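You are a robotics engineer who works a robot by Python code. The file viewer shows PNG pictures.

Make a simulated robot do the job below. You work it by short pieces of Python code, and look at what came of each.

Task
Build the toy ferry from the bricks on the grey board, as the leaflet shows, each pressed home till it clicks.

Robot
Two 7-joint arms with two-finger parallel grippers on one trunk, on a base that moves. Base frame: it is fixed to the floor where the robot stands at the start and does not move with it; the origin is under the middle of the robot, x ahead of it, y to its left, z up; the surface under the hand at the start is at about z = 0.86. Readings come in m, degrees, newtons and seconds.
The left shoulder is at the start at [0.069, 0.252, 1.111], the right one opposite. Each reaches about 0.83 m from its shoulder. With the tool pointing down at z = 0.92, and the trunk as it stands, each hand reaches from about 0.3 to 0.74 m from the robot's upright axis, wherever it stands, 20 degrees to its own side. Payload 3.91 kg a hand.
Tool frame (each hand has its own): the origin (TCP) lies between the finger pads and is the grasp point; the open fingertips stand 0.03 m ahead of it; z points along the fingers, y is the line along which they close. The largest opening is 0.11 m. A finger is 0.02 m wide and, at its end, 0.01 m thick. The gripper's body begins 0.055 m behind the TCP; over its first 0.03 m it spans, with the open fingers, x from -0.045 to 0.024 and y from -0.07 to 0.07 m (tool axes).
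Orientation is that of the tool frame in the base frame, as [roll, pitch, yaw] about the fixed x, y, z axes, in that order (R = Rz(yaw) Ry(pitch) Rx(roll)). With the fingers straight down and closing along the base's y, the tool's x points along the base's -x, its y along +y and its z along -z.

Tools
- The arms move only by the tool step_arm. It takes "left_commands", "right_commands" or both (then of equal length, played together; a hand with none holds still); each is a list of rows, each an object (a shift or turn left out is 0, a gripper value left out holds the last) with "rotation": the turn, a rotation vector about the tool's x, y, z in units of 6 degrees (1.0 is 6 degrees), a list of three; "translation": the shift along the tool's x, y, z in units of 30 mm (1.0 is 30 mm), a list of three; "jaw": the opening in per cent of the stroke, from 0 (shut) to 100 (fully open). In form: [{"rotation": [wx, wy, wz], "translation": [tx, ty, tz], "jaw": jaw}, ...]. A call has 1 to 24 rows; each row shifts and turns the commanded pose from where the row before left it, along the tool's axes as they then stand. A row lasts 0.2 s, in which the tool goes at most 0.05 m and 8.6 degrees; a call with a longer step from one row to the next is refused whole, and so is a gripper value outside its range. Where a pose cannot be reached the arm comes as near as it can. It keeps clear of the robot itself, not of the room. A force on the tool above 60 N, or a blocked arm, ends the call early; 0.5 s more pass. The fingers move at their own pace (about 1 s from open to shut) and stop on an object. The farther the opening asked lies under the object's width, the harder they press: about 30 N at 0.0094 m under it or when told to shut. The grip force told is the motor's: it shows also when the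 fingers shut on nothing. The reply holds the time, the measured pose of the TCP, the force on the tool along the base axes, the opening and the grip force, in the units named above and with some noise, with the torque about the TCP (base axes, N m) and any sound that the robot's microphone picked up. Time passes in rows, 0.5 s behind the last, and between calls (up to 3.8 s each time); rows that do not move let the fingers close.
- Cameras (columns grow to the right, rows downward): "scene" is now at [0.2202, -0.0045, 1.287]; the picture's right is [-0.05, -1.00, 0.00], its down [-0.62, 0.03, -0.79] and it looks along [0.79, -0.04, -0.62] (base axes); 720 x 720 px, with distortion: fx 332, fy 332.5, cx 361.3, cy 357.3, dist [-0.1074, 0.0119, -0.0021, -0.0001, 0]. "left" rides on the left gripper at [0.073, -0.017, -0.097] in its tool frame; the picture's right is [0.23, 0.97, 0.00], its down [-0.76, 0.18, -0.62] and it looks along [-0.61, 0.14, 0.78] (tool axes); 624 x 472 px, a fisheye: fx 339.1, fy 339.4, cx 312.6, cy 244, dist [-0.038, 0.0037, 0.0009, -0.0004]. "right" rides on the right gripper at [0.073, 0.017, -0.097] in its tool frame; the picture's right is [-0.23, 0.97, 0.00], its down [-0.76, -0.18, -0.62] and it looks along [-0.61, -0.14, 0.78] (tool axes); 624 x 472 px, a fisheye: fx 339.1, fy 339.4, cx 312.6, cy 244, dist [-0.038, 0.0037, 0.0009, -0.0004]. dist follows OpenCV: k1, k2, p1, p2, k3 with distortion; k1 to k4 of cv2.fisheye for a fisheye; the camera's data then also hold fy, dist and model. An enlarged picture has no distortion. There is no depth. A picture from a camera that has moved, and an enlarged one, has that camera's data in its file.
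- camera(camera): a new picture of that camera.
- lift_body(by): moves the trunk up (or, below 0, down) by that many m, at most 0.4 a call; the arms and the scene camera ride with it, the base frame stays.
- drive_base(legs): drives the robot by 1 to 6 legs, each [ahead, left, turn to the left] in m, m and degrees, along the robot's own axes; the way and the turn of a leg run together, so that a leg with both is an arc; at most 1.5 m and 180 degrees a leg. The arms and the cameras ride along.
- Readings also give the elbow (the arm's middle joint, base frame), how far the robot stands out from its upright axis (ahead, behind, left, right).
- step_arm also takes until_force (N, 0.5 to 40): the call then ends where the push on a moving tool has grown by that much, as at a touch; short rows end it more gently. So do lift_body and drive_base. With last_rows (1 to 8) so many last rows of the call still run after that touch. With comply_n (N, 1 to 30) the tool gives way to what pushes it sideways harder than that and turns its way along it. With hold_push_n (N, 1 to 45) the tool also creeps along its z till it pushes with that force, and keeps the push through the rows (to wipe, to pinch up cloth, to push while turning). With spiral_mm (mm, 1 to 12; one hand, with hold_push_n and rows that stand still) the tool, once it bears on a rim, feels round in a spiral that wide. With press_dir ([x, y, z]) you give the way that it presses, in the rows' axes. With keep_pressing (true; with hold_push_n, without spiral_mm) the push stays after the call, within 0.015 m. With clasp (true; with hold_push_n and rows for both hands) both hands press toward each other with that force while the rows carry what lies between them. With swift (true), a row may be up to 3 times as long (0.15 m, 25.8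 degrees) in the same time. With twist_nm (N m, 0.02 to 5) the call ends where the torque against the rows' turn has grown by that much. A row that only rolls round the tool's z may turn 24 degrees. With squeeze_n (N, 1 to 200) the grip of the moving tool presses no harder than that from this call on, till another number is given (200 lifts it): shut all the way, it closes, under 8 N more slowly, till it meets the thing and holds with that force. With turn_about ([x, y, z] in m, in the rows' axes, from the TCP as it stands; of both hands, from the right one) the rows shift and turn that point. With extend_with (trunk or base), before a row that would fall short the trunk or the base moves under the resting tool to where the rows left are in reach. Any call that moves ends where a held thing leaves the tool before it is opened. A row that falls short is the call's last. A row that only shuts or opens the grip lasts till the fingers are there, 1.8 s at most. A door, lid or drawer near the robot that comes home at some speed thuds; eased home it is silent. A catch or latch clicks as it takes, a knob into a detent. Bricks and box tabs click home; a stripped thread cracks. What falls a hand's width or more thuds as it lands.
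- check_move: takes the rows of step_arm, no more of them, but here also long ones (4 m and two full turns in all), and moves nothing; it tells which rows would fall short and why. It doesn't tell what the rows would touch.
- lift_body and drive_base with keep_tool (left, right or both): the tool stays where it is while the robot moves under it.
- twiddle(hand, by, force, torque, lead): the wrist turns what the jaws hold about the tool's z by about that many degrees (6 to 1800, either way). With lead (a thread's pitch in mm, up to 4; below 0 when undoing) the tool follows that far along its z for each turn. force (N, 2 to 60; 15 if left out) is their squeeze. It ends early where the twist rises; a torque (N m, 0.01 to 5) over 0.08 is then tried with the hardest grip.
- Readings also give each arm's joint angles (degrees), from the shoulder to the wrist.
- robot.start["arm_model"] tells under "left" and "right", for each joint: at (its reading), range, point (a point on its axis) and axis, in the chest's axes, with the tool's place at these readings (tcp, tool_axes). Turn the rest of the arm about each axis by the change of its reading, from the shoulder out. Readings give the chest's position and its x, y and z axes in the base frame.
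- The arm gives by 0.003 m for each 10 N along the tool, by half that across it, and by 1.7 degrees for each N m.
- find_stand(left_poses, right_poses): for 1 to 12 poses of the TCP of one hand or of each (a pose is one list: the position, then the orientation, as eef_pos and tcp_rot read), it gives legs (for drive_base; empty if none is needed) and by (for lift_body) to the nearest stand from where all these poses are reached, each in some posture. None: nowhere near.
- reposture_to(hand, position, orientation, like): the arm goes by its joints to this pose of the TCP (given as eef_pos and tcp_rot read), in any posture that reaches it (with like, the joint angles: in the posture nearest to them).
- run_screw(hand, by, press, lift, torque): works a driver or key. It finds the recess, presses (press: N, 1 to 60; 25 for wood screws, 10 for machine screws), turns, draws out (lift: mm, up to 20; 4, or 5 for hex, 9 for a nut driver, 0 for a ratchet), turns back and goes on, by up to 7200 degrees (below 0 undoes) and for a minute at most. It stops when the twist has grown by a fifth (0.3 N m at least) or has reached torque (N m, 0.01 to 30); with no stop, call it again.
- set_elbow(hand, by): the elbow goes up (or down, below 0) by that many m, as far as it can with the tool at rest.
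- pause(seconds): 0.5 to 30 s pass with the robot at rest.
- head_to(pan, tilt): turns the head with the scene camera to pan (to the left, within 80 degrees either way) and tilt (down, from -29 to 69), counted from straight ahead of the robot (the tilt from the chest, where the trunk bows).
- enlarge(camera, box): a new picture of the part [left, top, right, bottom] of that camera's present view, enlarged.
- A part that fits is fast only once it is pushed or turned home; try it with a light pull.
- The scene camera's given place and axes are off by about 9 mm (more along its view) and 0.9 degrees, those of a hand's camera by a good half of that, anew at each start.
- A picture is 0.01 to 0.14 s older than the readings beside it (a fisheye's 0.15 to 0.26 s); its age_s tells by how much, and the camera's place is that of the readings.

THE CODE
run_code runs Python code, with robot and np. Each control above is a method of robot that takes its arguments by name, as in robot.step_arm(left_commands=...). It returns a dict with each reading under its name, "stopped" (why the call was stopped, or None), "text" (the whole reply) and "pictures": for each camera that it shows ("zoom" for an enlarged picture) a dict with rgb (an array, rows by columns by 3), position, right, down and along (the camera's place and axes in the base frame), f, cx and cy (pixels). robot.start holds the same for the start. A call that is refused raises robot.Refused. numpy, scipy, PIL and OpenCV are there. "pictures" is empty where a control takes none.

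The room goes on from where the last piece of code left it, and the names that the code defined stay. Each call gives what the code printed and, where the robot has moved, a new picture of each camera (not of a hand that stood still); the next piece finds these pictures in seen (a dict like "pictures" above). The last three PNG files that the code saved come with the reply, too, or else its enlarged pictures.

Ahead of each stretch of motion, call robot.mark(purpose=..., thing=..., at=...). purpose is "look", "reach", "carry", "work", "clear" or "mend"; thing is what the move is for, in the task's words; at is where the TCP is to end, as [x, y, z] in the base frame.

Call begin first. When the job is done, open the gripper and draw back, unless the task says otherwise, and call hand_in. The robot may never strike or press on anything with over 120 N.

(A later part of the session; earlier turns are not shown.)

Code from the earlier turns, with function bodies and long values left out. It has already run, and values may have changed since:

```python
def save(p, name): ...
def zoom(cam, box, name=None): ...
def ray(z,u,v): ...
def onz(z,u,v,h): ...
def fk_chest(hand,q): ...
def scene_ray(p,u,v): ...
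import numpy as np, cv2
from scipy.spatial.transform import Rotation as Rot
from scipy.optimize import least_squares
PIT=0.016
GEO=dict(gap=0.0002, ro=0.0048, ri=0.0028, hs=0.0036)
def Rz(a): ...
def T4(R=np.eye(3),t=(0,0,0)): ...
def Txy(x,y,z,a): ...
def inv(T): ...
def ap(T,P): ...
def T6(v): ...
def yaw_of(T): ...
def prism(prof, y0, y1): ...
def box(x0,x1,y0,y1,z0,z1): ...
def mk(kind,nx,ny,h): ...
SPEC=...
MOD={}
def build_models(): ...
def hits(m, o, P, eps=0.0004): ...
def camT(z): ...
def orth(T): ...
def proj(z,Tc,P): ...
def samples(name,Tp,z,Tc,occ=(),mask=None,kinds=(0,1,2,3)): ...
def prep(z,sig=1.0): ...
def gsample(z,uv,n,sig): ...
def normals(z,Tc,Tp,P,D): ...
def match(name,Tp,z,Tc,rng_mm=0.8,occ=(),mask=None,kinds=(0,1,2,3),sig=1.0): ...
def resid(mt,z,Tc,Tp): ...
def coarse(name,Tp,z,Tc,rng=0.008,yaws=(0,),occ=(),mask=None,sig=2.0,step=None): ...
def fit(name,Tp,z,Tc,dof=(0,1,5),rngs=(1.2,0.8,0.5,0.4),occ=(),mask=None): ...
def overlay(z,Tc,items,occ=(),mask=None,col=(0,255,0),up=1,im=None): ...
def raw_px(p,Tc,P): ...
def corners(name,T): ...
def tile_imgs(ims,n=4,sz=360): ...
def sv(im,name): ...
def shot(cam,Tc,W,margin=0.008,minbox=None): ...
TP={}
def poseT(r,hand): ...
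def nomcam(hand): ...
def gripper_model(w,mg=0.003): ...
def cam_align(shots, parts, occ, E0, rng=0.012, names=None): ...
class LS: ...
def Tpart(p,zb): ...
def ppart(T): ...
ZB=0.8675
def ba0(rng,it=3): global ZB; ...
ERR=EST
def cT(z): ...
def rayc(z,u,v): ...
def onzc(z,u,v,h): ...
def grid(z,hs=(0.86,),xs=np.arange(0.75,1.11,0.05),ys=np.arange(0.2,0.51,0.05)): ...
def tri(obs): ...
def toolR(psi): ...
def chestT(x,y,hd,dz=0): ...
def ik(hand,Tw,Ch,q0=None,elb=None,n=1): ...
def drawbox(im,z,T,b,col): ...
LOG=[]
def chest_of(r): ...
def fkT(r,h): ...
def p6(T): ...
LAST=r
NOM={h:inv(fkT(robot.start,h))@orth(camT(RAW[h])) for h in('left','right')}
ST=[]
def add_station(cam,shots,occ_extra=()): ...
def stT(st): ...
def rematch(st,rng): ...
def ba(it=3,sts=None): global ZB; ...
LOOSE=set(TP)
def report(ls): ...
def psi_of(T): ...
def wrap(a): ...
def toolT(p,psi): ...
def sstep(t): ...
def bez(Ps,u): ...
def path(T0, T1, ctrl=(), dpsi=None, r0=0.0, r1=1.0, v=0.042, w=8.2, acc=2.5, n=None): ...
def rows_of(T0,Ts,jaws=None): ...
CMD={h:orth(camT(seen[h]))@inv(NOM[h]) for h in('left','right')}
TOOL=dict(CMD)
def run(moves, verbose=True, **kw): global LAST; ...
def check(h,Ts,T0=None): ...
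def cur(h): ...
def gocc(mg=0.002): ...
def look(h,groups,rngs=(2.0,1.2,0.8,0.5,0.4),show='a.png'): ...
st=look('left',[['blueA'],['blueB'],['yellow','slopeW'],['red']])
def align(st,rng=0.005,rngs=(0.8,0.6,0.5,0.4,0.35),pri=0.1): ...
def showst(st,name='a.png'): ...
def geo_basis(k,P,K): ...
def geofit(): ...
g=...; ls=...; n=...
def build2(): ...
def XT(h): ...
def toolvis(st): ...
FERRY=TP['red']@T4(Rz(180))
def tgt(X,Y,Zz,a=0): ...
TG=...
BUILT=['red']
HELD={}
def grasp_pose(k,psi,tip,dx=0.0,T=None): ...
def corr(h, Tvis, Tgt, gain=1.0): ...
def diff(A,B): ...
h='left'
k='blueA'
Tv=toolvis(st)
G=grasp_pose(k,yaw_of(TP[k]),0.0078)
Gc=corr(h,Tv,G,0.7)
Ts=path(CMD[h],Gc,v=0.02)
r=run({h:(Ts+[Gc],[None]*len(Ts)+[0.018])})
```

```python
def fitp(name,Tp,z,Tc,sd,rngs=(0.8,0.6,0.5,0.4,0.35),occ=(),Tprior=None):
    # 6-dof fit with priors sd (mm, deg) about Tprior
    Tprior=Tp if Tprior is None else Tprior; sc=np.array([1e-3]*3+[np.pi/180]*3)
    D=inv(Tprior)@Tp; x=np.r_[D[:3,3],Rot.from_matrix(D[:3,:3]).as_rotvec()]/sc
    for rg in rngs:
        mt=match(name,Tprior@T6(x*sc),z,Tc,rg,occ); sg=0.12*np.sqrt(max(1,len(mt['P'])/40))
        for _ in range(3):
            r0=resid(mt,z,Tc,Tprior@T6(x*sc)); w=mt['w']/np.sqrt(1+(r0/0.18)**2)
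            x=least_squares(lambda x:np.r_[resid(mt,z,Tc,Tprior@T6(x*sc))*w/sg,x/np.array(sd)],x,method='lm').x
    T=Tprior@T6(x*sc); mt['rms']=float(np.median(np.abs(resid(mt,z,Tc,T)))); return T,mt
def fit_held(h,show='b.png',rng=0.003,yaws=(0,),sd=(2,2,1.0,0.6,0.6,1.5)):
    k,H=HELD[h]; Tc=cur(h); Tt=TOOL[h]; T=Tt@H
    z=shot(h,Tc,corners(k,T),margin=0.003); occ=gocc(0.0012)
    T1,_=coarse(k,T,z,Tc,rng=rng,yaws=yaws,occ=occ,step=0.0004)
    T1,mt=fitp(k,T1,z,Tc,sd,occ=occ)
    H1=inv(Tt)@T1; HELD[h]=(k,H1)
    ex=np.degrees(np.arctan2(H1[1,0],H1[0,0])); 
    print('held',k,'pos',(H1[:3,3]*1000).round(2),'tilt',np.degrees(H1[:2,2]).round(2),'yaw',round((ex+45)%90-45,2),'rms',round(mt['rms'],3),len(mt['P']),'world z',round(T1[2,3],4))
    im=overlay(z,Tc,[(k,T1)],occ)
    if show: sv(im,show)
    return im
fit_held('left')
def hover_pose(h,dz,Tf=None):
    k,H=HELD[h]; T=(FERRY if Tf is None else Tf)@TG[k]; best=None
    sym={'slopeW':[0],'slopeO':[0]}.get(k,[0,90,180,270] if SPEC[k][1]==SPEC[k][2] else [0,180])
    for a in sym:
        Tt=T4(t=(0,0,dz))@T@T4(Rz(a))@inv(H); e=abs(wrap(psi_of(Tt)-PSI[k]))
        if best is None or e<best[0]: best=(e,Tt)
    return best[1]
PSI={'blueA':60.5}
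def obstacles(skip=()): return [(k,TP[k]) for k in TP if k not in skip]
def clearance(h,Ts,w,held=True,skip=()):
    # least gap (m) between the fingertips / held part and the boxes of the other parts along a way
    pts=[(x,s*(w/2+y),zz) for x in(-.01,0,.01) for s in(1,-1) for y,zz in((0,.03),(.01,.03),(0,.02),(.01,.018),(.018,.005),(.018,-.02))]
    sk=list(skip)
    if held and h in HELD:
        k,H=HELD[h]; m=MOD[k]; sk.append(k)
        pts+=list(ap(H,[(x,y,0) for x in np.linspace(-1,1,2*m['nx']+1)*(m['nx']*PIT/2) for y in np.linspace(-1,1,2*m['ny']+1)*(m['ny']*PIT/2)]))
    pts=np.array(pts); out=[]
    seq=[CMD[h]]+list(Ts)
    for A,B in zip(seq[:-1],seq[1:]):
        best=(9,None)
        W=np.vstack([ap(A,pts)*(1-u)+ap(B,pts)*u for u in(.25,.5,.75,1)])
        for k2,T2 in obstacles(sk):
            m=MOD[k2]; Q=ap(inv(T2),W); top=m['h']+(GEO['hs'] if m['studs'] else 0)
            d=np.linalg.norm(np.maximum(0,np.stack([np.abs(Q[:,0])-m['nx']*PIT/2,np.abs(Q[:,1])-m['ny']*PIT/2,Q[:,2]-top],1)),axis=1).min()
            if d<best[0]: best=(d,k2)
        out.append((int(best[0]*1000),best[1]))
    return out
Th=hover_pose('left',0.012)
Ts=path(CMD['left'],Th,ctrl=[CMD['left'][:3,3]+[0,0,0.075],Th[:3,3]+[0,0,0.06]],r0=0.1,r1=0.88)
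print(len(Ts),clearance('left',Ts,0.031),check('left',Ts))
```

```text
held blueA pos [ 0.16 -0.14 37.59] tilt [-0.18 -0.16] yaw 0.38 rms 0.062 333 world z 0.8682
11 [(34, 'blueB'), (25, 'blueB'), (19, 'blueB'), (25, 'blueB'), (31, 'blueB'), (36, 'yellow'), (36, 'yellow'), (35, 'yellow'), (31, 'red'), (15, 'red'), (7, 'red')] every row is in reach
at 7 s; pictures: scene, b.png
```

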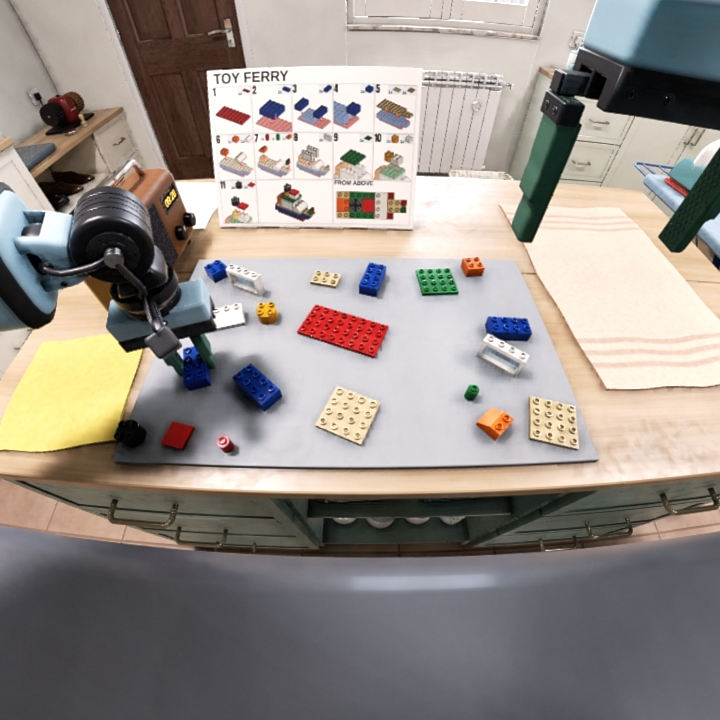

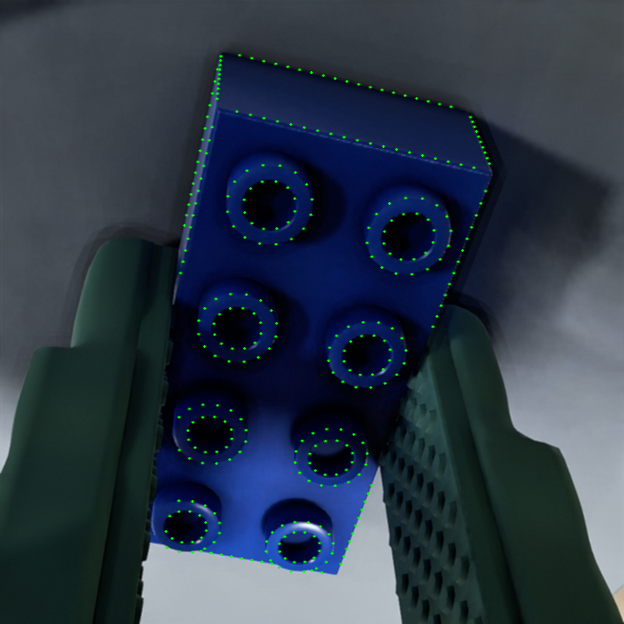

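```python
def mark(purpose,thing,T): robot.mark(purpose=purpose,thing=thing,at=[round(float(x),4) for x in T[:3,3]])
def model_items(Tf): return [(k,Tf@TG[k]) for k in BUILT]
def set_ferry(Tf):
    global FERRY
    FERRY=Tf
    for k in BUILT: TP[k]=Tf@TG[k]
def inner_edges(k,P):
    # drop nothing; seams are real edges
    return np.ones(len(P),bool)
def fit_model(shots,Tc,Tf,occ,sd=(3,3,1.0,0.25,0.25,2),rngs=(1.0,0.7,0.5,0.4,0.35),crng=0.003,names=None):
    sc=np.array([1e-3]*3+[np.pi/180]*3); names=names or BUILT; x=np.zeros(6)
    def allocc(T): return model_items(T)+[(k,TP[k]) for k in TP if k not in BUILT and k not in [v[0] for v in HELD.values()]]+list(occ)
    if crng:
        g=np.arange(-crng,crng+1e-9,0.0004); gx,gy=[a.ravel() for a in np.meshgrid(g,g)]; S=np.zeros(len(gx)); sh=gx[:,None]*Tf[:3,0]+gy[:,None]*Tf[:3,1]
        for z in shots:
            for k in names:
                T=Tf@TG[k]; P,D,K=samples(k,T,z,Tc,allocc(Tf))
                if len(P)<10: continue
                uv,n=normals(z,Tc,T,P,D); U=proj(z,Tc,ap(T,P)[None]+sh[:,None]); S+=np.sqrt(gsample(z,U,np.broadcast_to(n,U.shape),2.0)).sum(1)
        j=S.argmax(); x[:2]=gx[j]*1e3,gy[j]*1e3
    for rg in rngs:
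        T=Tf@T6(x*sc); oc=allocc(T); ms=[(z,k,match(k,T@TG[k],z,Tc,rg,oc)) for z in shots for k in names]; ms=[m for m in ms if m[2] is not None and len(m[2]['P'])>8]
        N=sum(len(m[2]['P']) for m in ms); sg=0.12*np.sqrt(max(1,N/60)); W=np.concatenate([m[2]['w'] for m in ms])
        R_=lambda x:np.concatenate([resid(mt,z,Tc,Tf@T6(x*sc)@TG[k]) for z,k,mt in ms])
        for _ in range(2):
            w=W/np.sqrt(1+(R_(x)/0.18)**2); s=least_squares(lambda x:np.r_[R_(x)*w/sg,x/np.array(sd)],x,method='lm'); x=s.x
    print('model fit d',x.round(2),'sd',np.sqrt(np.diag(np.linalg.inv(s.jac.T@s.jac))).round(2),'rms',round(float(np.median(np.abs(R_(x)))),3),'N',N)
    T=Tf@T6(x*sc); return T,allocc(T),ms
def measure(h,held=True,crng=0.003,add=True,cols=None):
    # held part and model, seen by one hand camera; gives the model's pose in the frame of TOOL[h]
    ims=[]
    if held: ims.append(fit_held(h,show=None,rng=0.0012,sd=(1,1,0.7,0.5,0.5,1)))
    Tc=cur(h); occ=gocc(0.0015)+[(HELD[q][0],TOOL[q]@HELD[q][1]) for q in HELD]
    W=np.vstack([corners(k,FERRY@TG[k]) for k in BUILT]); z=shot(h,Tc,W,margin=0.0)
    T,oc,ms=fit_model([z],Tc,FERRY,occ,crng=crng)
    ims.append(overlay(z,Tc,model_items(T),oc)); sv(np.hstack(ims),'a.png')
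    MEAS[h]=(T,z,ms)
    if held:
        k,H=HELD[h]; E=inv(T@TG[k])@TOOL[h]@H
        print('held vs seat: mm',(E[:3,3]*1000).round(2),'tilt',np.degrees(E[:2,2]).round(2),'yaw',round((yaw_of(E)+45)%90-45,2),'| tool-cmd',diff(TOOL[h],CMD[h]))
    return T
MEAS={}
mark('carry','blue 2x4 brick (step 2)',hover_pose('left',0))
r=run({'left':(Ts,None)})
Tm=measure('left')
```

```text
left t 10.0 rows 11 pos [0.7331, 0.0068, 0.9229] meas-cmd [ 0.3 -0.5 -1.1] [ 0.26 -0.19 -0.28] F [-0.5, -0.7, -0.1] M [0.01, 0.0, 0.01] w 0.0304 gf 30.0 q [125.0, 14.0, -99.4, 78.6, -83.0, 83.7, -47.5] elb [0.6069, 0.2899, 1.1453]
STOPPED None ["left joints allow a turn about the tool's z of: [120.0, -220.0]"]
held blueA pos [ 0.09 -0.08 37.66] tilt [-0.19 -0.2 ] yaw 0.34 rms 0.076 334 world z 0.8858
model fit d [ 0.63 -0.12 -0.16 -0.05  0.   -0.03] sd [0.03 0.05 0.12 0.15 0.11 0.05] rms 0.085 N 644
held vs seat: mm [ 0.85  0.03 11.63] tilt [ 0.09 -0.12] yaw 0.04 | tool-cmd [-0.86 -1.38 -0.49  0.04 -0.14 -0.03]
at 10 s; pictures: scene, left, a.png
```

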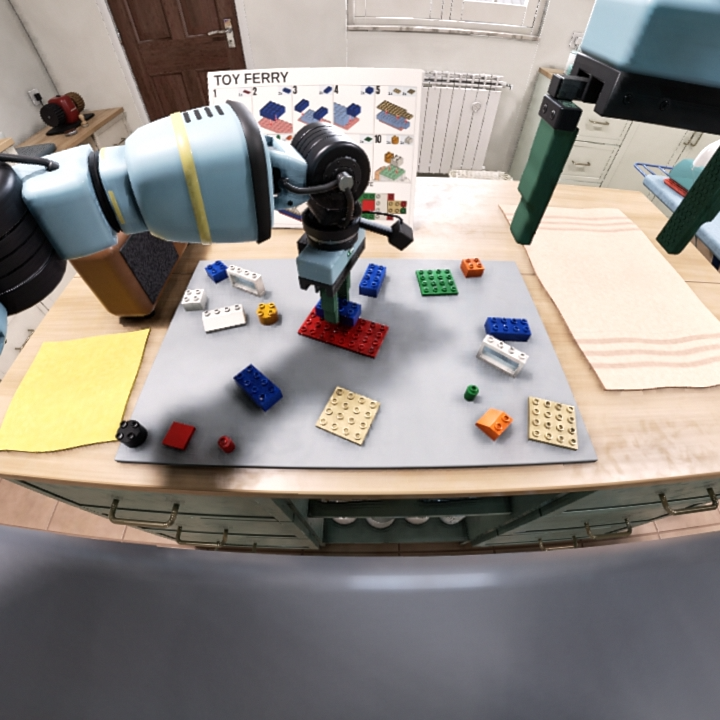

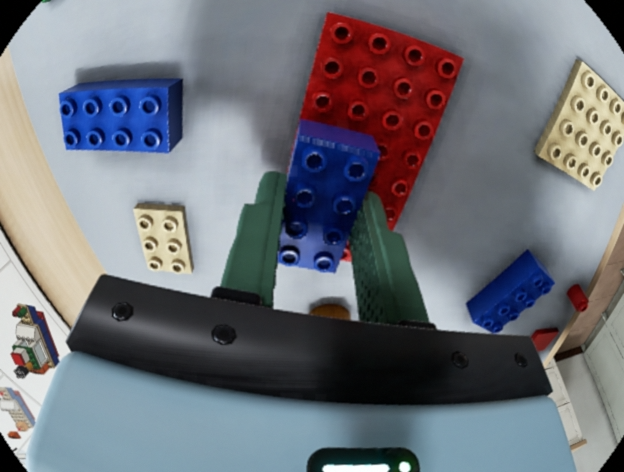

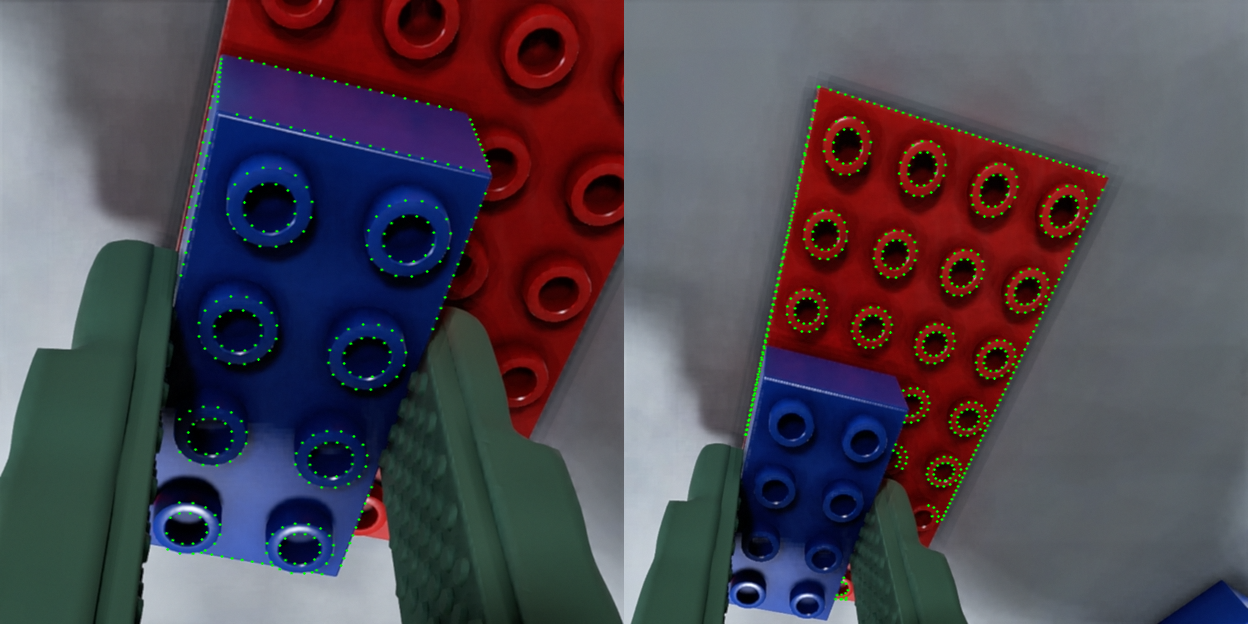

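```python
def seat_cmd(h,Tm,dz=0.0):
    return corr(h,TOOL[h],hover_pose(h,dz,Tm))
def extras(r):
    known=('clock','left_','right_','trunk travel','robot x','stands out','chest ','head pan','left joints allow','right joints allow')
    return [l for l in r['text'].split('\n') if not l.startswith(known)]
def run(moves,verbose=True,**kw):
    global LAST
    n=max(len(m[0]) for m in moves.values()); args={}
    for h,(Ts,jw) in moves.items():
        rows=rows_of(CMD[h],Ts,jw); rows+=[dict(translation=[0,0,0])]*(n-len(rows)); args[h+'_commands']=rows
    for i in range(0,n,24):
        r=robot.step_arm(**{k:v[i:i+24] for k,v in args.items()},**kw); LOG.append(r); LAST=r
        if r['stopped'] or extras(r): print('** stopped:',r['stopped'],extras(r))
        if r['stopped']: break
    for h,(Ts,jw) in moves.items():
        CMD[h]=Ts[-1]; TOOL[h]=poseT(r,h)
        if verbose: print(h,'t',r['clock'],'rows',n,'pos',r[h+'_eef_pos'],'meas-cmd',diff(TOOL[h],CMD[h]),'F',r[h+'_ft_force'],'M',r[h+'_moment'],'w',r[h+'_grip_width'],'gf',r[h+'_grasp_force'],'q',r[h+'_joint angles'],'elb',r[h+'_elbow'])
    return r
h='left'
S=seat_cmd(h,Tm); up=lambda T,d:T4(t=(0,0,d))@T
Ts=[up(S,d) for d in(0.008,0.005,0.002,-0.001,-0.002)]
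r=run({h:(Ts,None)},until_force=6)
Tm2=measure(h)
```

```text
** stopped: stopped in row 5 (left hand): the force on the tool changed by as much as was asked; the commanded pose now lies on the row's line, as far along as the tool got ["stopped in row 5 (left hand): the force on the tool changed by as much as was asked; the commanded pose now lies on the row's line, as far along as the tool got"]
left t 11.4 rows 5 pos [0.7338, 0.0081, 0.9159] meas-cmd [ 0.5   0.05  5.56  0.16 -0.15 -0.24] F [0.3, 0.2, 0.0] M [0.0, -0.01, 0.0] w 0.0304 gf 29.4 q [124.3, 14.1, -99.6, 78.5, -83.4, 83.2, -47.7] elb [0.6088, 0.2903, 1.1387]
held blueA pos [ 0.04 -0.06 37.72] tilt [-0.22 -0.24] yaw 0.32 rms 0.083 335 world z 0.8785
model fit d [ 0.54  1.1   0.93 -0.02  0.05 -0.17] sd [0.03 0.05 0.11 0.15 0.11 0.04] rms 0.089 N 640
held vs seat: mm [-0.02 -0.1   3.21] tilt [-0.05  0.11] yaw 0.05 | tool-cmd [ 0.18 -1.97  5.91  0.08 -0.13 -0.14]
at 11 s; pictures: scene, left, a.png
```

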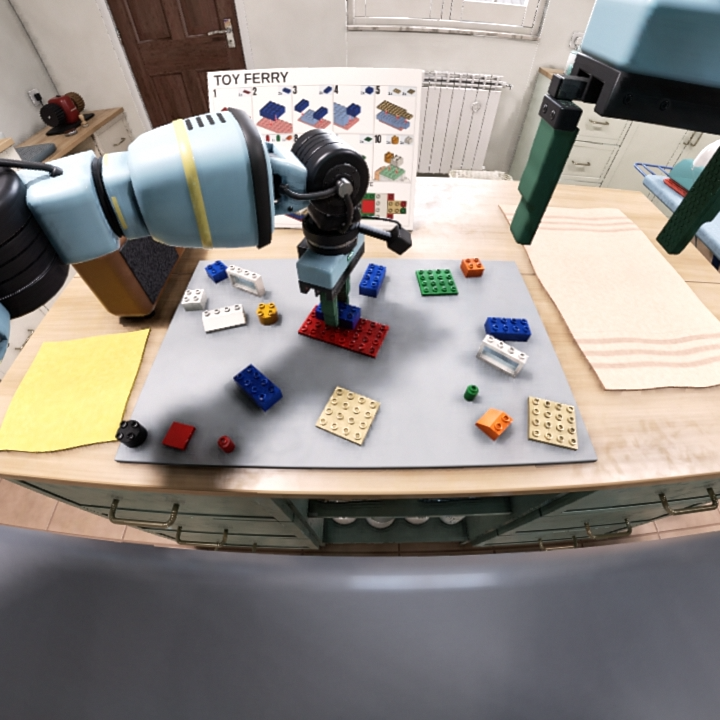

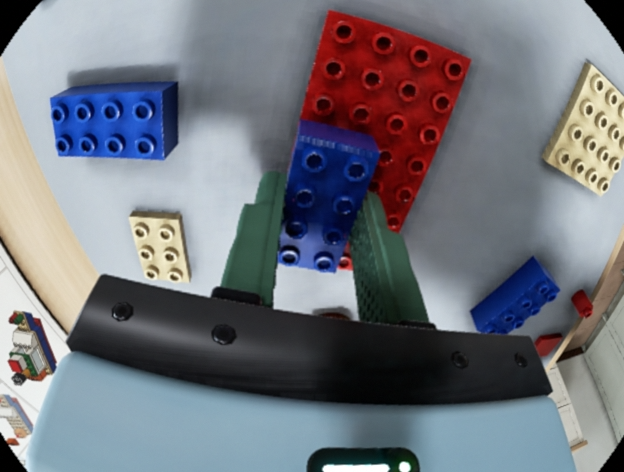

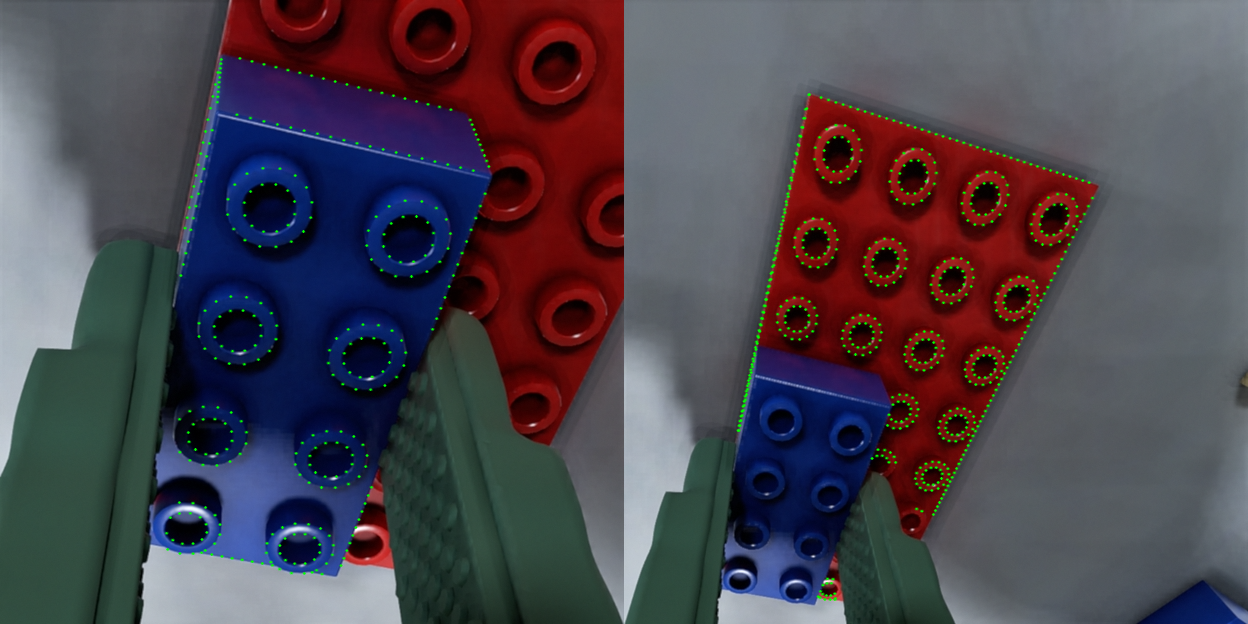

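```python
CMD[h]=up(S,0.0033)
mark('work','blue 2x4 brick (step 2)',S)
Ts=[up(S,d) for d in(0.001,-0.0015,-0.004,-0.004,-0.004)]
r=run({h:(Ts,None)})
print(r['text'])
Tm2=measure(h)
```

```text
left t 12.5 rows 5 pos [0.7327, 0.0063, 0.9145] meas-cmd [-0.6  -1.75  6.16  0.16 -0.15 -0.24] F [-3.6, 1.5, 11.8] M [0.08, 0.07, -0.01] w 0.0304 gf 29.8 q [124.1, 13.9, -99.5, 78.3, -83.5, 83.1, -47.8] elb [0.6071, 0.2874, 1.1369]
clock: 12.5
left_eef_pos: [0.7327, 0.0063, 0.9145]
left_tcp_rot: [-179.9, 0.3, -119.3]
left_ft_force: [-3.6, 1.5, 11.8]
left_mean force: [-2.13, 0.61, 11.43]
left_moment: [0.08, 0.07, -0.01]
left_grip_width: 0.0304
left_grasp_force: 29.8
left_joint angles: [124.1, 13.9, -99.5, 78.3, -83.5, 83.1, -47.8]
left_elbow: [0.6071, 0.2874, 1.1369]
right_eef_pos: [0.5435, -0.1771, 1.1649]
right_tcp_rot: [180.0, 0.1, 172.0]
right_ft_force: [0.2, 0.3, 0.0]
right_mean force: [-0.21, 0.02, -0.44]
right_moment: [0.01, 0.0, 0.0]
right_grip_width: 0.1099
right_grasp_force: 0.1
right_joint angles: [145.3, 39.0, -78.1, 109.5, -59.6, 108.5, -102.2]
right_elbow: [0.4208, -0.4392, 1.2426]
left joints allow a turn about the tool's z of: [120.0, -220.0]
trunk travel left (down, up): [-0.377, 0.137]
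robot x, y, heading: [0.1738, 0.0387, -7.8]
stands out: [0.621, 0.3, 0.374, 0.507]
chest position: [0.222, 0.0326, 1.1228]
chest axes: [[0.8684, -0.1213, -0.4807], [0.1384, 0.9904, 0.0], [0.4761, -0.0666, 0.8769]]
head pan, tilt: [-0.1, 53.9]
held blueA pos [ 0.06 -0.07 37.69] tilt [-0.19 -0.2 ] yaw 0.32 rms 0.078 334 world z 0.8771
model fit d [ 1.79 -1.1  -0.48 -0.09  0.07 -0.04] sd [0.03 0.05 0.11 0.15 0.11 0.04] rms 0.082 N 639
held vs seat: mm [-0.01 -0.06  3.16] tilt [-0.04 -0.02] yaw 0.03 | tool-cmd [-2.33 -1.94  6.41  0.08 -0.13 -0.03]
at 13 s; pictures: scene, a.png
```

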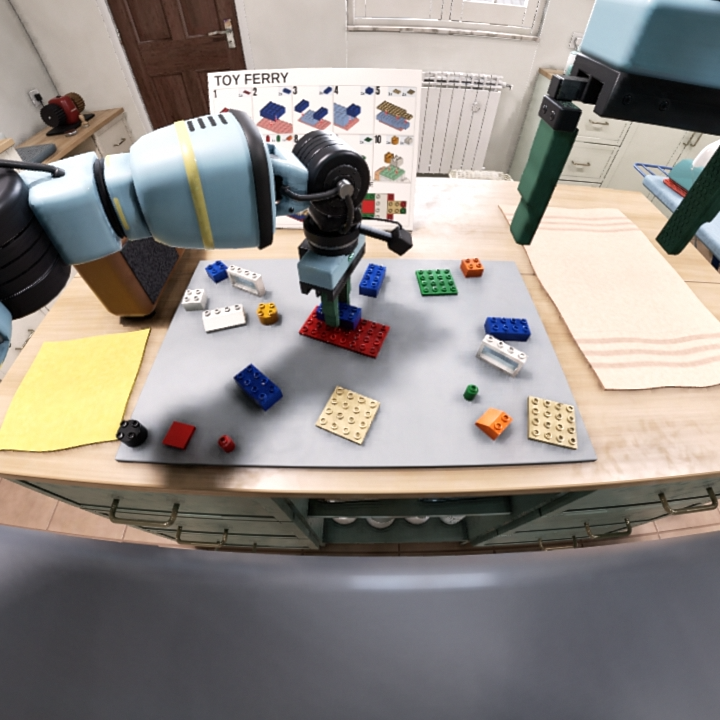

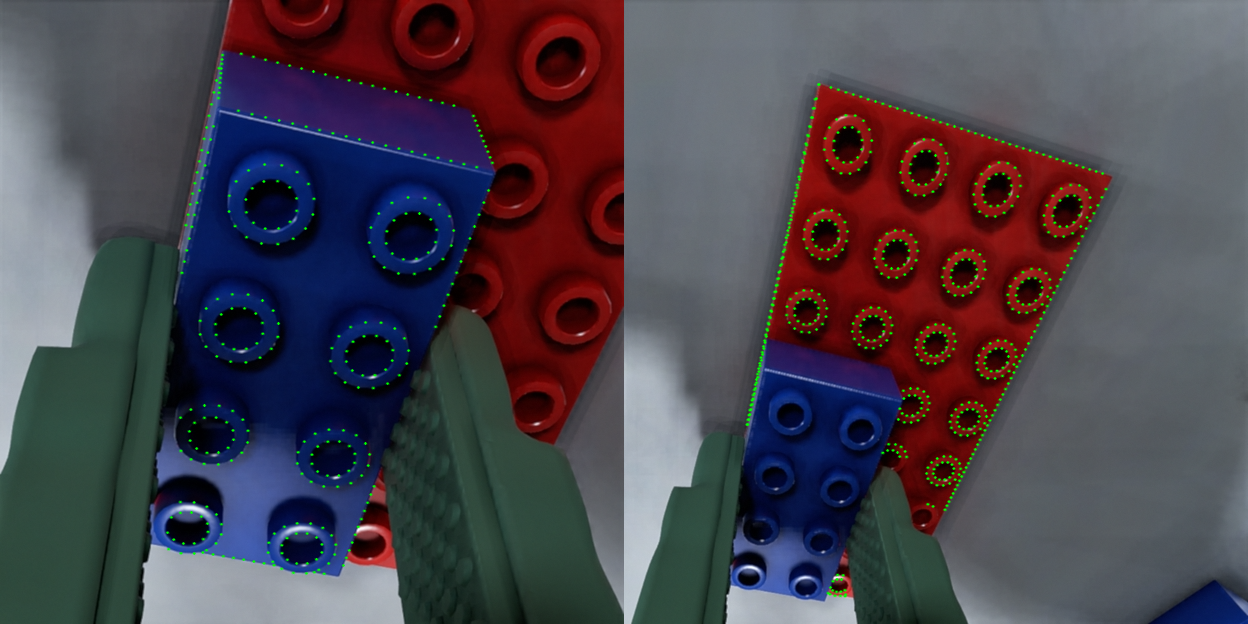

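```python
r=run({h:([CMD[h]]*5,None)},hold_push_n=24)
print(r['text'])
Tm2=measure(h)
```

```text
** stopped: None ['heard: click']
left t 13.7 rows 5 pos [0.7314, 0.0065, 0.911] meas-cmd [-1.9  -1.55  2.66  0.02 -0.19 -0.24] F [-2.3, 2.8, 22.6] M [0.16, 0.19, 0.02] w 0.0304 gf 29.4 q [123.7, 13.9, -99.6, 78.1, -83.8, 82.8, -47.9] elb [0.6103, 0.2848, 1.1356]
clock: 13.7
left_eef_pos: [0.7314, 0.0065, 0.911]
left_tcp_rot: [-179.8, 0.2, -119.3]
left_ft_force: [-2.3, 2.8, 22.6]
left_mean force: [-2.61, 1.74, 19.01]
left_moment: [0.16, 0.19, 0.02]
left_grip_width: 0.0304
left_grasp_force: 29.4
left_joint angles: [123.7, 13.9, -99.6, 78.1, -83.8, 82.8, -47.9]
left_elbow: [0.6103, 0.2848, 1.1356]
right_eef_pos: [0.5436, -0.1782, 1.1639]
right_tcp_rot: [180.0, 0.1, 172.0]
right_ft_force: [0.8, 0.0, 0.4]
right_mean force: [-0.03, -0.19, 0.0]
right_moment: [-0.01, 0.0, 0.0]
right_grip_width: 0.1099
right_grasp_force: 0.1
right_joint angles: [145.3, 39.0, -78.1, 109.5, -59.6, 108.5, -102.2]
right_elbow: [0.4208, -0.4392, 1.2426]
left joints allow a turn about the tool's z of: [120.0, -220.0]
trunk travel left (down, up): [-0.377, 0.137]
robot x, y, heading: [0.1739, 0.0388, -7.8]
stands out: [0.621, 0.3, 0.374, 0.507]
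chest position: [0.2202, 0.0326, 1.1229]
chest axes: [[0.8688, -0.1214, -0.48], [0.1384, 0.9904, 0.0], [0.4754, -0.0664, 0.8773]]
head pan, tilt: [-0.1, 53.9]
heard: click
held blueA pos [ 3.000e-02 -8.000e-02  3.775e+01] tilt [-0.21 -0.17] yaw 0.33 rms 0.094 334 world z 0.8755
model fit d [ 1.11  0.1   0.95 -0.04  0.02 -0.18] sd [0.03 0.05 0.1  0.15 0.1  0.04] rms 0.079 N 634
held vs seat: mm [-0.04 -0.04  0.21] tilt [-0.1  -0.17] yaw 0.03 | tool-cmd [-1.   -1.87  4.94 -0.09 -0.24 -0.16]
at 14 s; pictures: scene, a.png
```

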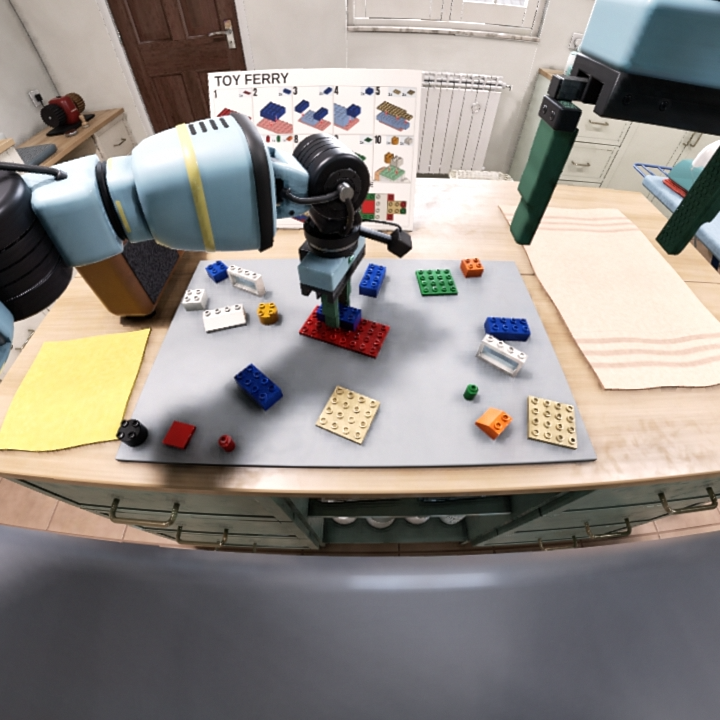

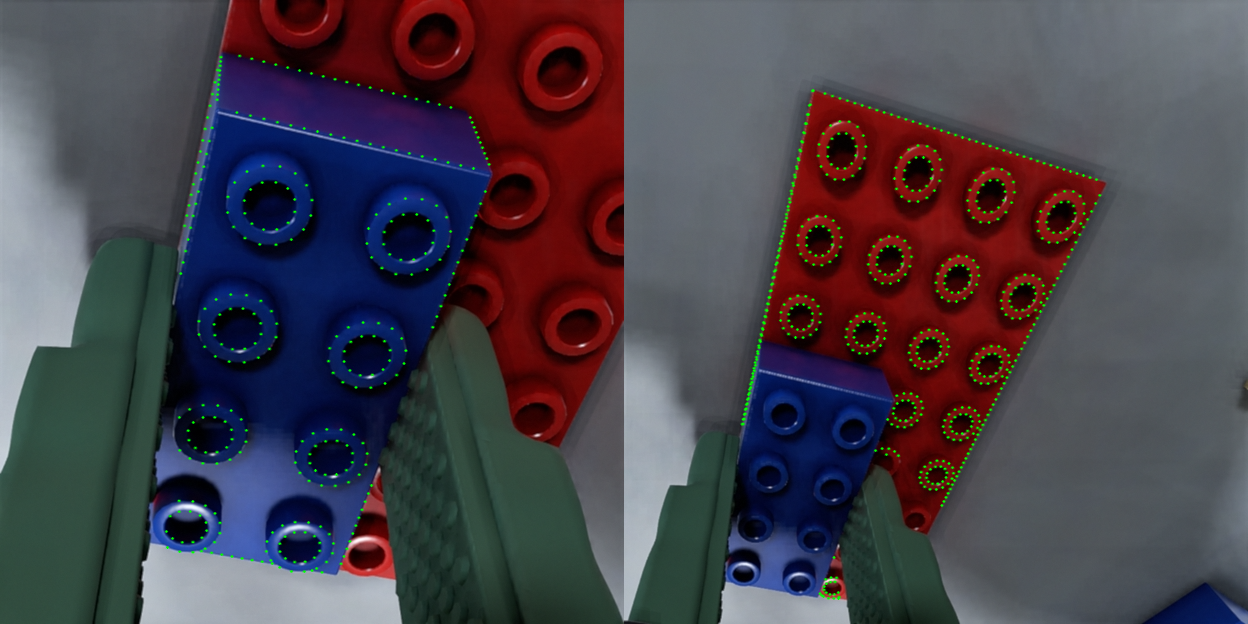

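```python
r=robot.pause(seconds=0.5); LAST=r; print({k:v for k,v in r.items() if k.startswith('left') or k.startswith('chest')})
```

```text
{'left_eef_pos': [0.7314, 0.0065, 0.911], 'left_tcp_rot': [-179.8, 0.3, -119.3], 'left_ft_force': [-2.7, 3.4, 23.3], 'left_mean force': [-2.97, 2.34, 23.25], 'left_moment': [0.02, 0.18, -0.02], 'left_grip_width': 0.0304, 'left_grasp_force': 30.2, 'left_joint angles': [123.7, 13.9, -99.6, 78.2, -83.8, 82.9, -47.9], 'left_elbow': [0.6103, 0.2848, 1.1356], 'chest position': [0.2202, 0.0326, 1.1229], 'chest axes': [[0.8688, -0.1214, -0.4801], [0.1384, 0.9904, 0.0], [0.4755, -0.0664, 0.8772]]}
at 14 s; pictures: scene
```

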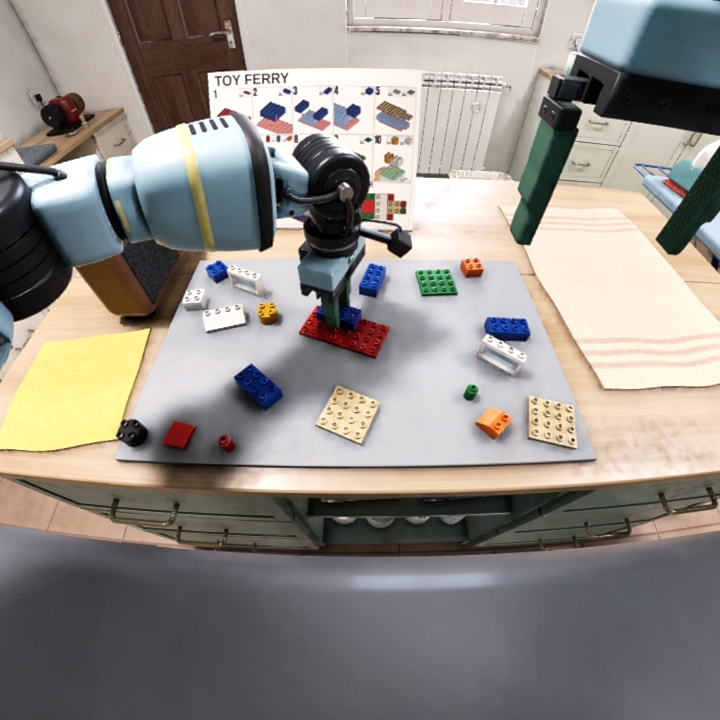

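```python
mark('clear','blue 2x4 brick (step 2)',up(S,0.03))
CMD[h]=up(S,-0.014)
r=run({h:([up(S,-0.010),up(S,-0.005)],None)})
print(r['chest position'])
```

```text
left t 14.9 rows 2 pos [0.7318, 0.0062, 0.911] meas-cmd [-1.5  -1.85  3.66  0.02 -0.19 -0.34] F [-0.2, -0.7, 4.3] M [0.05, 0.08, 0.02] w 0.0304 gf 30.4 q [123.8, 14.0, -99.5, 78.6, -83.9, 82.9, -47.6] elb [0.607, 0.2888, 1.1383]
[0.2225, 0.033, 1.1221]
at 15 s; pictures: scene
```

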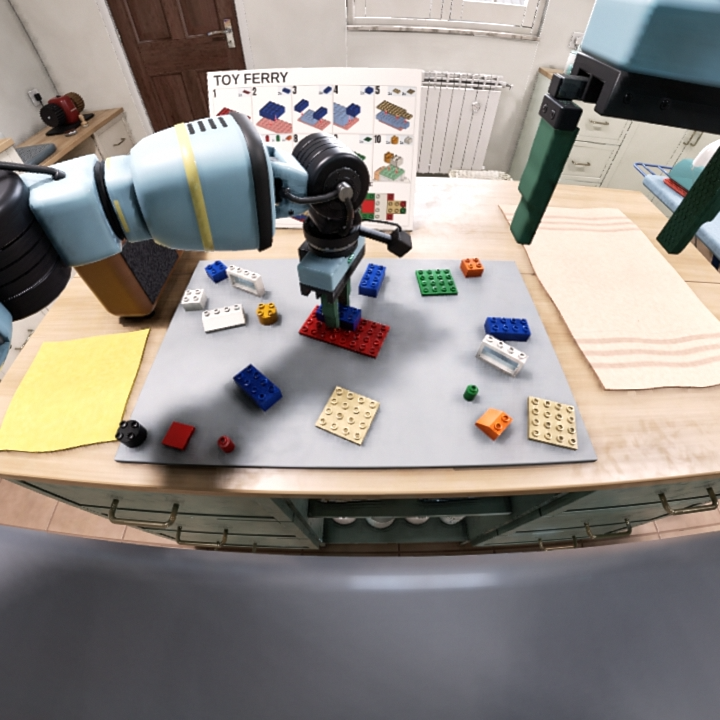

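```python
def flat(T): return Txy(T[0,3],T[1,3],ZB,yaw_of(T))
def commit(h,Tm=None,gain=0.6):
    k,H=HELD.pop(h); BUILT.append(k); LOOSE.discard(k); Tf=FERRY
    if Tm is not None:
        a=yaw_of(Tf)+gain*wrap(yaw_of(Tm)-yaw_of(Tf)); p=Tf[:3,3]+gain*(Tm[:3,3]-Tf[:3,3]); Tf=Txy(p[0],p[1],ZB,a)
    set_ferry(Tf)
LOOSE.discard('red')
GR={}
def pre_pose(k,psi,tip,dx=0.0,above=0.014):
    GR[k]=(psi,tip,dx); G=grasp_pose(k,psi,tip,dx); m=MOD[k]
    return up(G,m['h']+0.0043+above-tip)
def plan_reach(h,k,psi,tip,w_open,dx=0.0,w_rel=None,a=0.08,b=0.05,dpsi=None,start=None,above=0.014,r0=0.12,r1=0.92,extra=()):
    Tp=pre_pose(k,psi,tip,dx,above); T0=CMD[h] if start is None else start
    Ts=path(T0,Tp,ctrl=[T0[:3,3]+[0,0,a],*extra,Tp[:3,3]+[0,0,b]],dpsi=dpsi,r0=r0,r1=r1)
    w0=w_rel if w_rel is not None else LAST[h+'_grip_width']; n=len(Ts)
    jw=[w0+(w_open-w0)*float(sstep((i-2)/max(1,n-5))) for i in range(n)]
    jw=[None if i<3 else x for i,x in enumerate(jw)]
    # keep changes of the opening at 3 mm or more
    last=w0
    for i in range(n):
        if jw[i] is None: continue
        if abs(jw[i]-last)<0.004 or (abs(w_open-jw[i])<0.004 and jw[i]!=w_open): jw[i]=None
        else: last=jw[i]
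    if w_rel is not None: Ts=[T0,T0]+Ts; jw=[None,w_rel]+jw
    if w_rel is not None and start is None: Ts=Ts[1:]; jw=jw[1:]
    print('rows',len(Ts),'clear',clearance(h,Ts,max(w0,w_open),held=False)); print(check(h,Ts))
    return Ts,jw
commit('left',Tm2,0.9)
CMD[h]=T4(CMD[h][:3,:3],[0.7328,0.0073,0.9095]); S0=up(CMD[h],0.002)
Ts,jw=plan_reach('left','blueB',yaw_of(TP['blueB'])-90,0.0078,0.084,w_rel=0.042,start=S0)
print(jw)
```

```text
rows 19 clear [(1, 'red'), (2, 'red'), (4, 'red'), (15, 'red'), (20, 'blueA'), (25, 'blueA'), (32, 'blueA'), (36, 'blueA'), (40, 'blueA'), (42, 'blueA'), (46, 'blueA'), (52, 'blueB'), (51, 'blueB'), (49, 'blueB'), (46, 'blueB'), (43, 'blueB'), (35, 'blueB'), (24, 'blueB'), (17, 'blueB')]
every row is in reach
[None, 0.042, None, None, None, None, None, 0.0485625, 0.05288888888888889, 0.05779861111111112, 0.063, 0.0682013888888889, 0.07311111111111111, 0.0774375, None, None, 0.084, None, None]
at 15 s; pictures: scene
```

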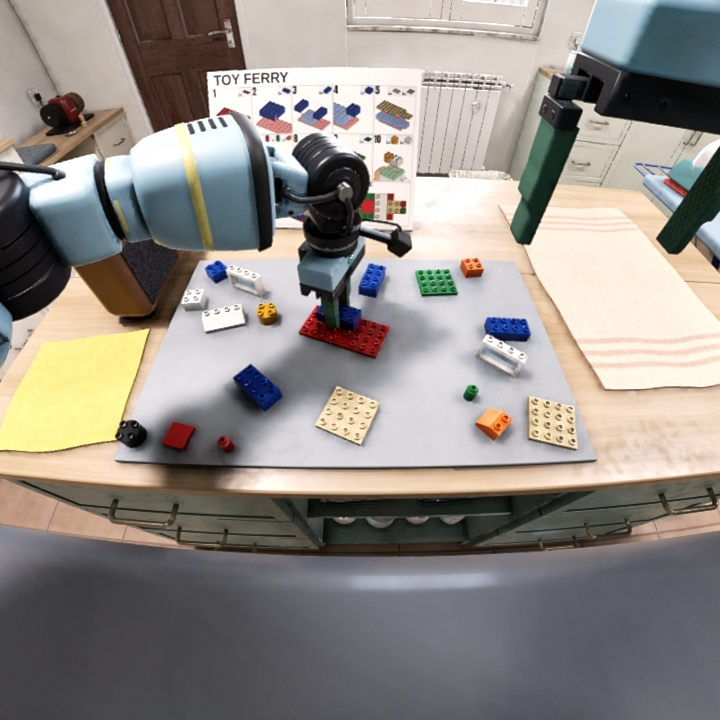

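```python
def clearance(h,Ts,w,held=True,skip=(),jw=None):
    sk=list(skip); hp=[]
    if held and h in HELD:
        k,H=HELD[h]; m=MOD[k]; sk.append(k)
        hp=list(ap(H,[(x,y,0) for x in np.linspace(-1,1,2*m['nx']+1)*(m['nx']*PIT/2) for y in np.linspace(-1,1,2*m['ny']+1)*(m['ny']*PIT/2)]))
    out=[]; seq=[CMD[h]]+list(Ts)
    for i,(A,B) in enumerate(zip(seq[:-1],seq[1:])):
        if jw is not None and jw[i] is not None: w=jw[i]
        pts=np.array([(x,s*(w/2+y),zz) for x in(-.01,0,.01) for s in(1,-1) for y,zz in((0,.03),(.01,.03),(0,.02),(.01,.018),(0,.008),(.016,.008),(.018,-.005),(.018,-.02))]+hp)
        best=(9,None); W=np.vstack([ap(A,pts)*(1-u)+ap(B,pts)*u for u in(.25,.5,.75,1)])
        for k2,T2 in obstacles(sk):
            m=MOD[k2]; Q=ap(inv(T2),W); top=m['h']+(GEO['hs'] if m['studs'] else 0)
            d=np.linalg.norm(np.maximum(0,np.stack([np.abs(Q[:,0])-m['nx']*PIT/2,np.abs(Q[:,1])-m['ny']*PIT/2,Q[:,2]-top],1)),axis=1).min()
            if d<best[0]: best=(d,k2)
        out.append('%d:%s'%(best[0]*1000,best[1]))
    return ' '.join(out)
def plan_reach(h,k,psi,tip,w_open,dx=0.0,w_rel=None,a=0.08,b=0.05,dpsi=None,start=None,above=0.014,r0=0.12,r1=0.92,extra=()):
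    Tp=pre_pose(k,psi,tip,dx,above); T0=CMD[h] if start is None else start
    c=[T0[:3,3]+[0,0,a*0.6],T0[:3,3]+[0,0,a]] if w_rel is not None else []
    Ts=path(T0,Tp,ctrl=[*c,*extra,Tp[:3,3]+[0,0,b]],dpsi=dpsi,r0=r0 if w_rel is not None else 0,r1=r1)
    w0=w_rel if w_rel is not None else LAST[h+'_grip_width']; n=len(Ts)
    jw=[w0+(w_open-w0)*float(sstep((i-2)/max(1,n-5))) for i in range(n)]
    jw=[None if i<3 else x for i,x in enumerate(jw)]
    last=w0
    for i in range(n):
        if jw[i] is None: continue
        if abs(jw[i]-last)<0.004 or (abs(w_open-jw[i])<0.004 and jw[i]!=w_open): jw[i]=None
        else: last=jw[i]
    if w_rel is not None: Ts=[T0,T0]+Ts; jw=[None,w_rel]+jw
    if w_rel is not None and start is None: Ts=Ts[1:]; jw=jw[1:]
    print('rows',len(Ts),'clear',clearance(h,Ts,w0,held=False,jw=jw)); print(check(h,Ts))
    return Ts,jw
def look_part(h,k,others=(),rng=0.004,show='a.png',calib=True):
    Tc=cur(h); occ=list(TP.items())+gocc(0.0015)
    z=shot(h,Tc,corners(k,TP[k]),margin=0.005)
    T1,_=coarse(k,TP[k],z,Tc,rng=rng,occ=occ,step=0.0004)
    T1,mt=fitp(k,T1,z,Tc,(3,3,0.8,0.15,0.15,2 if MOD[k]['nx']>1 else 0.01),occ=occ)
    print('part',k,'seen-map',diff(T1,TP[k]),'rms',round(mt['rms'],3),len(mt['P']),'| tool-cmd',diff(TOOL[h],CMD[h]))
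    sv(overlay(z,Tc,[(k,T1)],occ),show)
    if calib:
        shots=[(z,[k])]+[(shot(h,Tc,np.vstack([corners(q,TP[q]) for q in g]),margin=0.004),g) for g in others]
        st=add_station(h,shots,gocc()); align(st,rng=0.003)
    SEEN[k]=T1; return T1
SEEN={}
def plan_grip(h,k,wclose,gain=0.85):
    psi,tip,dx=GR[k]; T1=SEEN[k]; dyaw=wrap(yaw_of(T1)-yaw_of(TP[k])) if MOD[k]['nx']>1 else 0
    G=grasp_pose(k,psi+dyaw,tip,dx,T=T1); Gc=corr(h,TOOL[h],G,1.0)
    # the heading follows the picture; the tool stays upright
    Gc=T4(toolT([0,0,0],psi_of(Gc))[:3,:3],Gc[:3,3])
    Ts=path(CMD[h],Gc,ctrl=[Gc[:3,3]+[0,0,0.015]],v=0.02,r1=0.6)
    print('grip clear',clearance(h,Ts,LAST[h+'_grip_width'],held=False))
    return Ts+[Gc],[None]*len(Ts)+[wclose],inv(G)@flatR(T1)
def flatR(T): return Txy(T[0,3],T[1,3],T[2,3],yaw_of(T))
Ts,jw=plan_reach('left','blueB',yaw_of(TP['blueB'])-90,0.0078,0.084,w_rel=0.042,start=S0)
mark('reach','second blue 2x4 brick (step 2)',grasp_pose('blueB',*GR['blueB']))
r=run({'left':(Ts,jw)})
look_part('left','blueB',[['tanA'],['cylR','tile']])
```

```text
rows 19 clear 1:red 2:red 4:blueA 3:blueA 17:blueA 30:blueA 37:blueA 42:blueA 45:blueA 47:blueA 50:blueA 56:blueA 53:blueB 50:blueB 47:blueB 42:blueB 35:blueB 24:blueB 17:blueB
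every row is in reach
left t 19.4 rows 19 pos [0.6209, 0.1271, 0.933] meas-cmd [ 1.71 -0.06 -2.48 -0.    0.   -0.33] F [-0.3, 0.0, 1.0] M [-0.05, 0.01, 0.01] w 0.0843 gf 0.1 q [123.7, 39.8, -94.1, 118.5, -87.0, 87.5, -142.7] elb [0.5697, 0.433, 1.1352]
part blueB seen-map [-0.22 -1.42 -1.03  0.07 -0.03 -0.04] rms 0.068 402 | tool-cmd [ 0.71 -0.04 -1.03  0.11 -0.03 -0.21]
coarse [ 1.5 -0.  -1.  -0.5 -1.1 -1.6] [('blueB', 0.3), ('tanA', 0.2), ('cylR', 0.1), ('tile', 0.1)]
free station offset [ 1.44 -0.03 -1.08 -0.71 -0.4  -2.42] [('blueB', 0.07), ('tanA', 0.1), ('cylR', 0.13), ('tile', 0.07)]
at 19 s; pictures: scene, left, a.png
```

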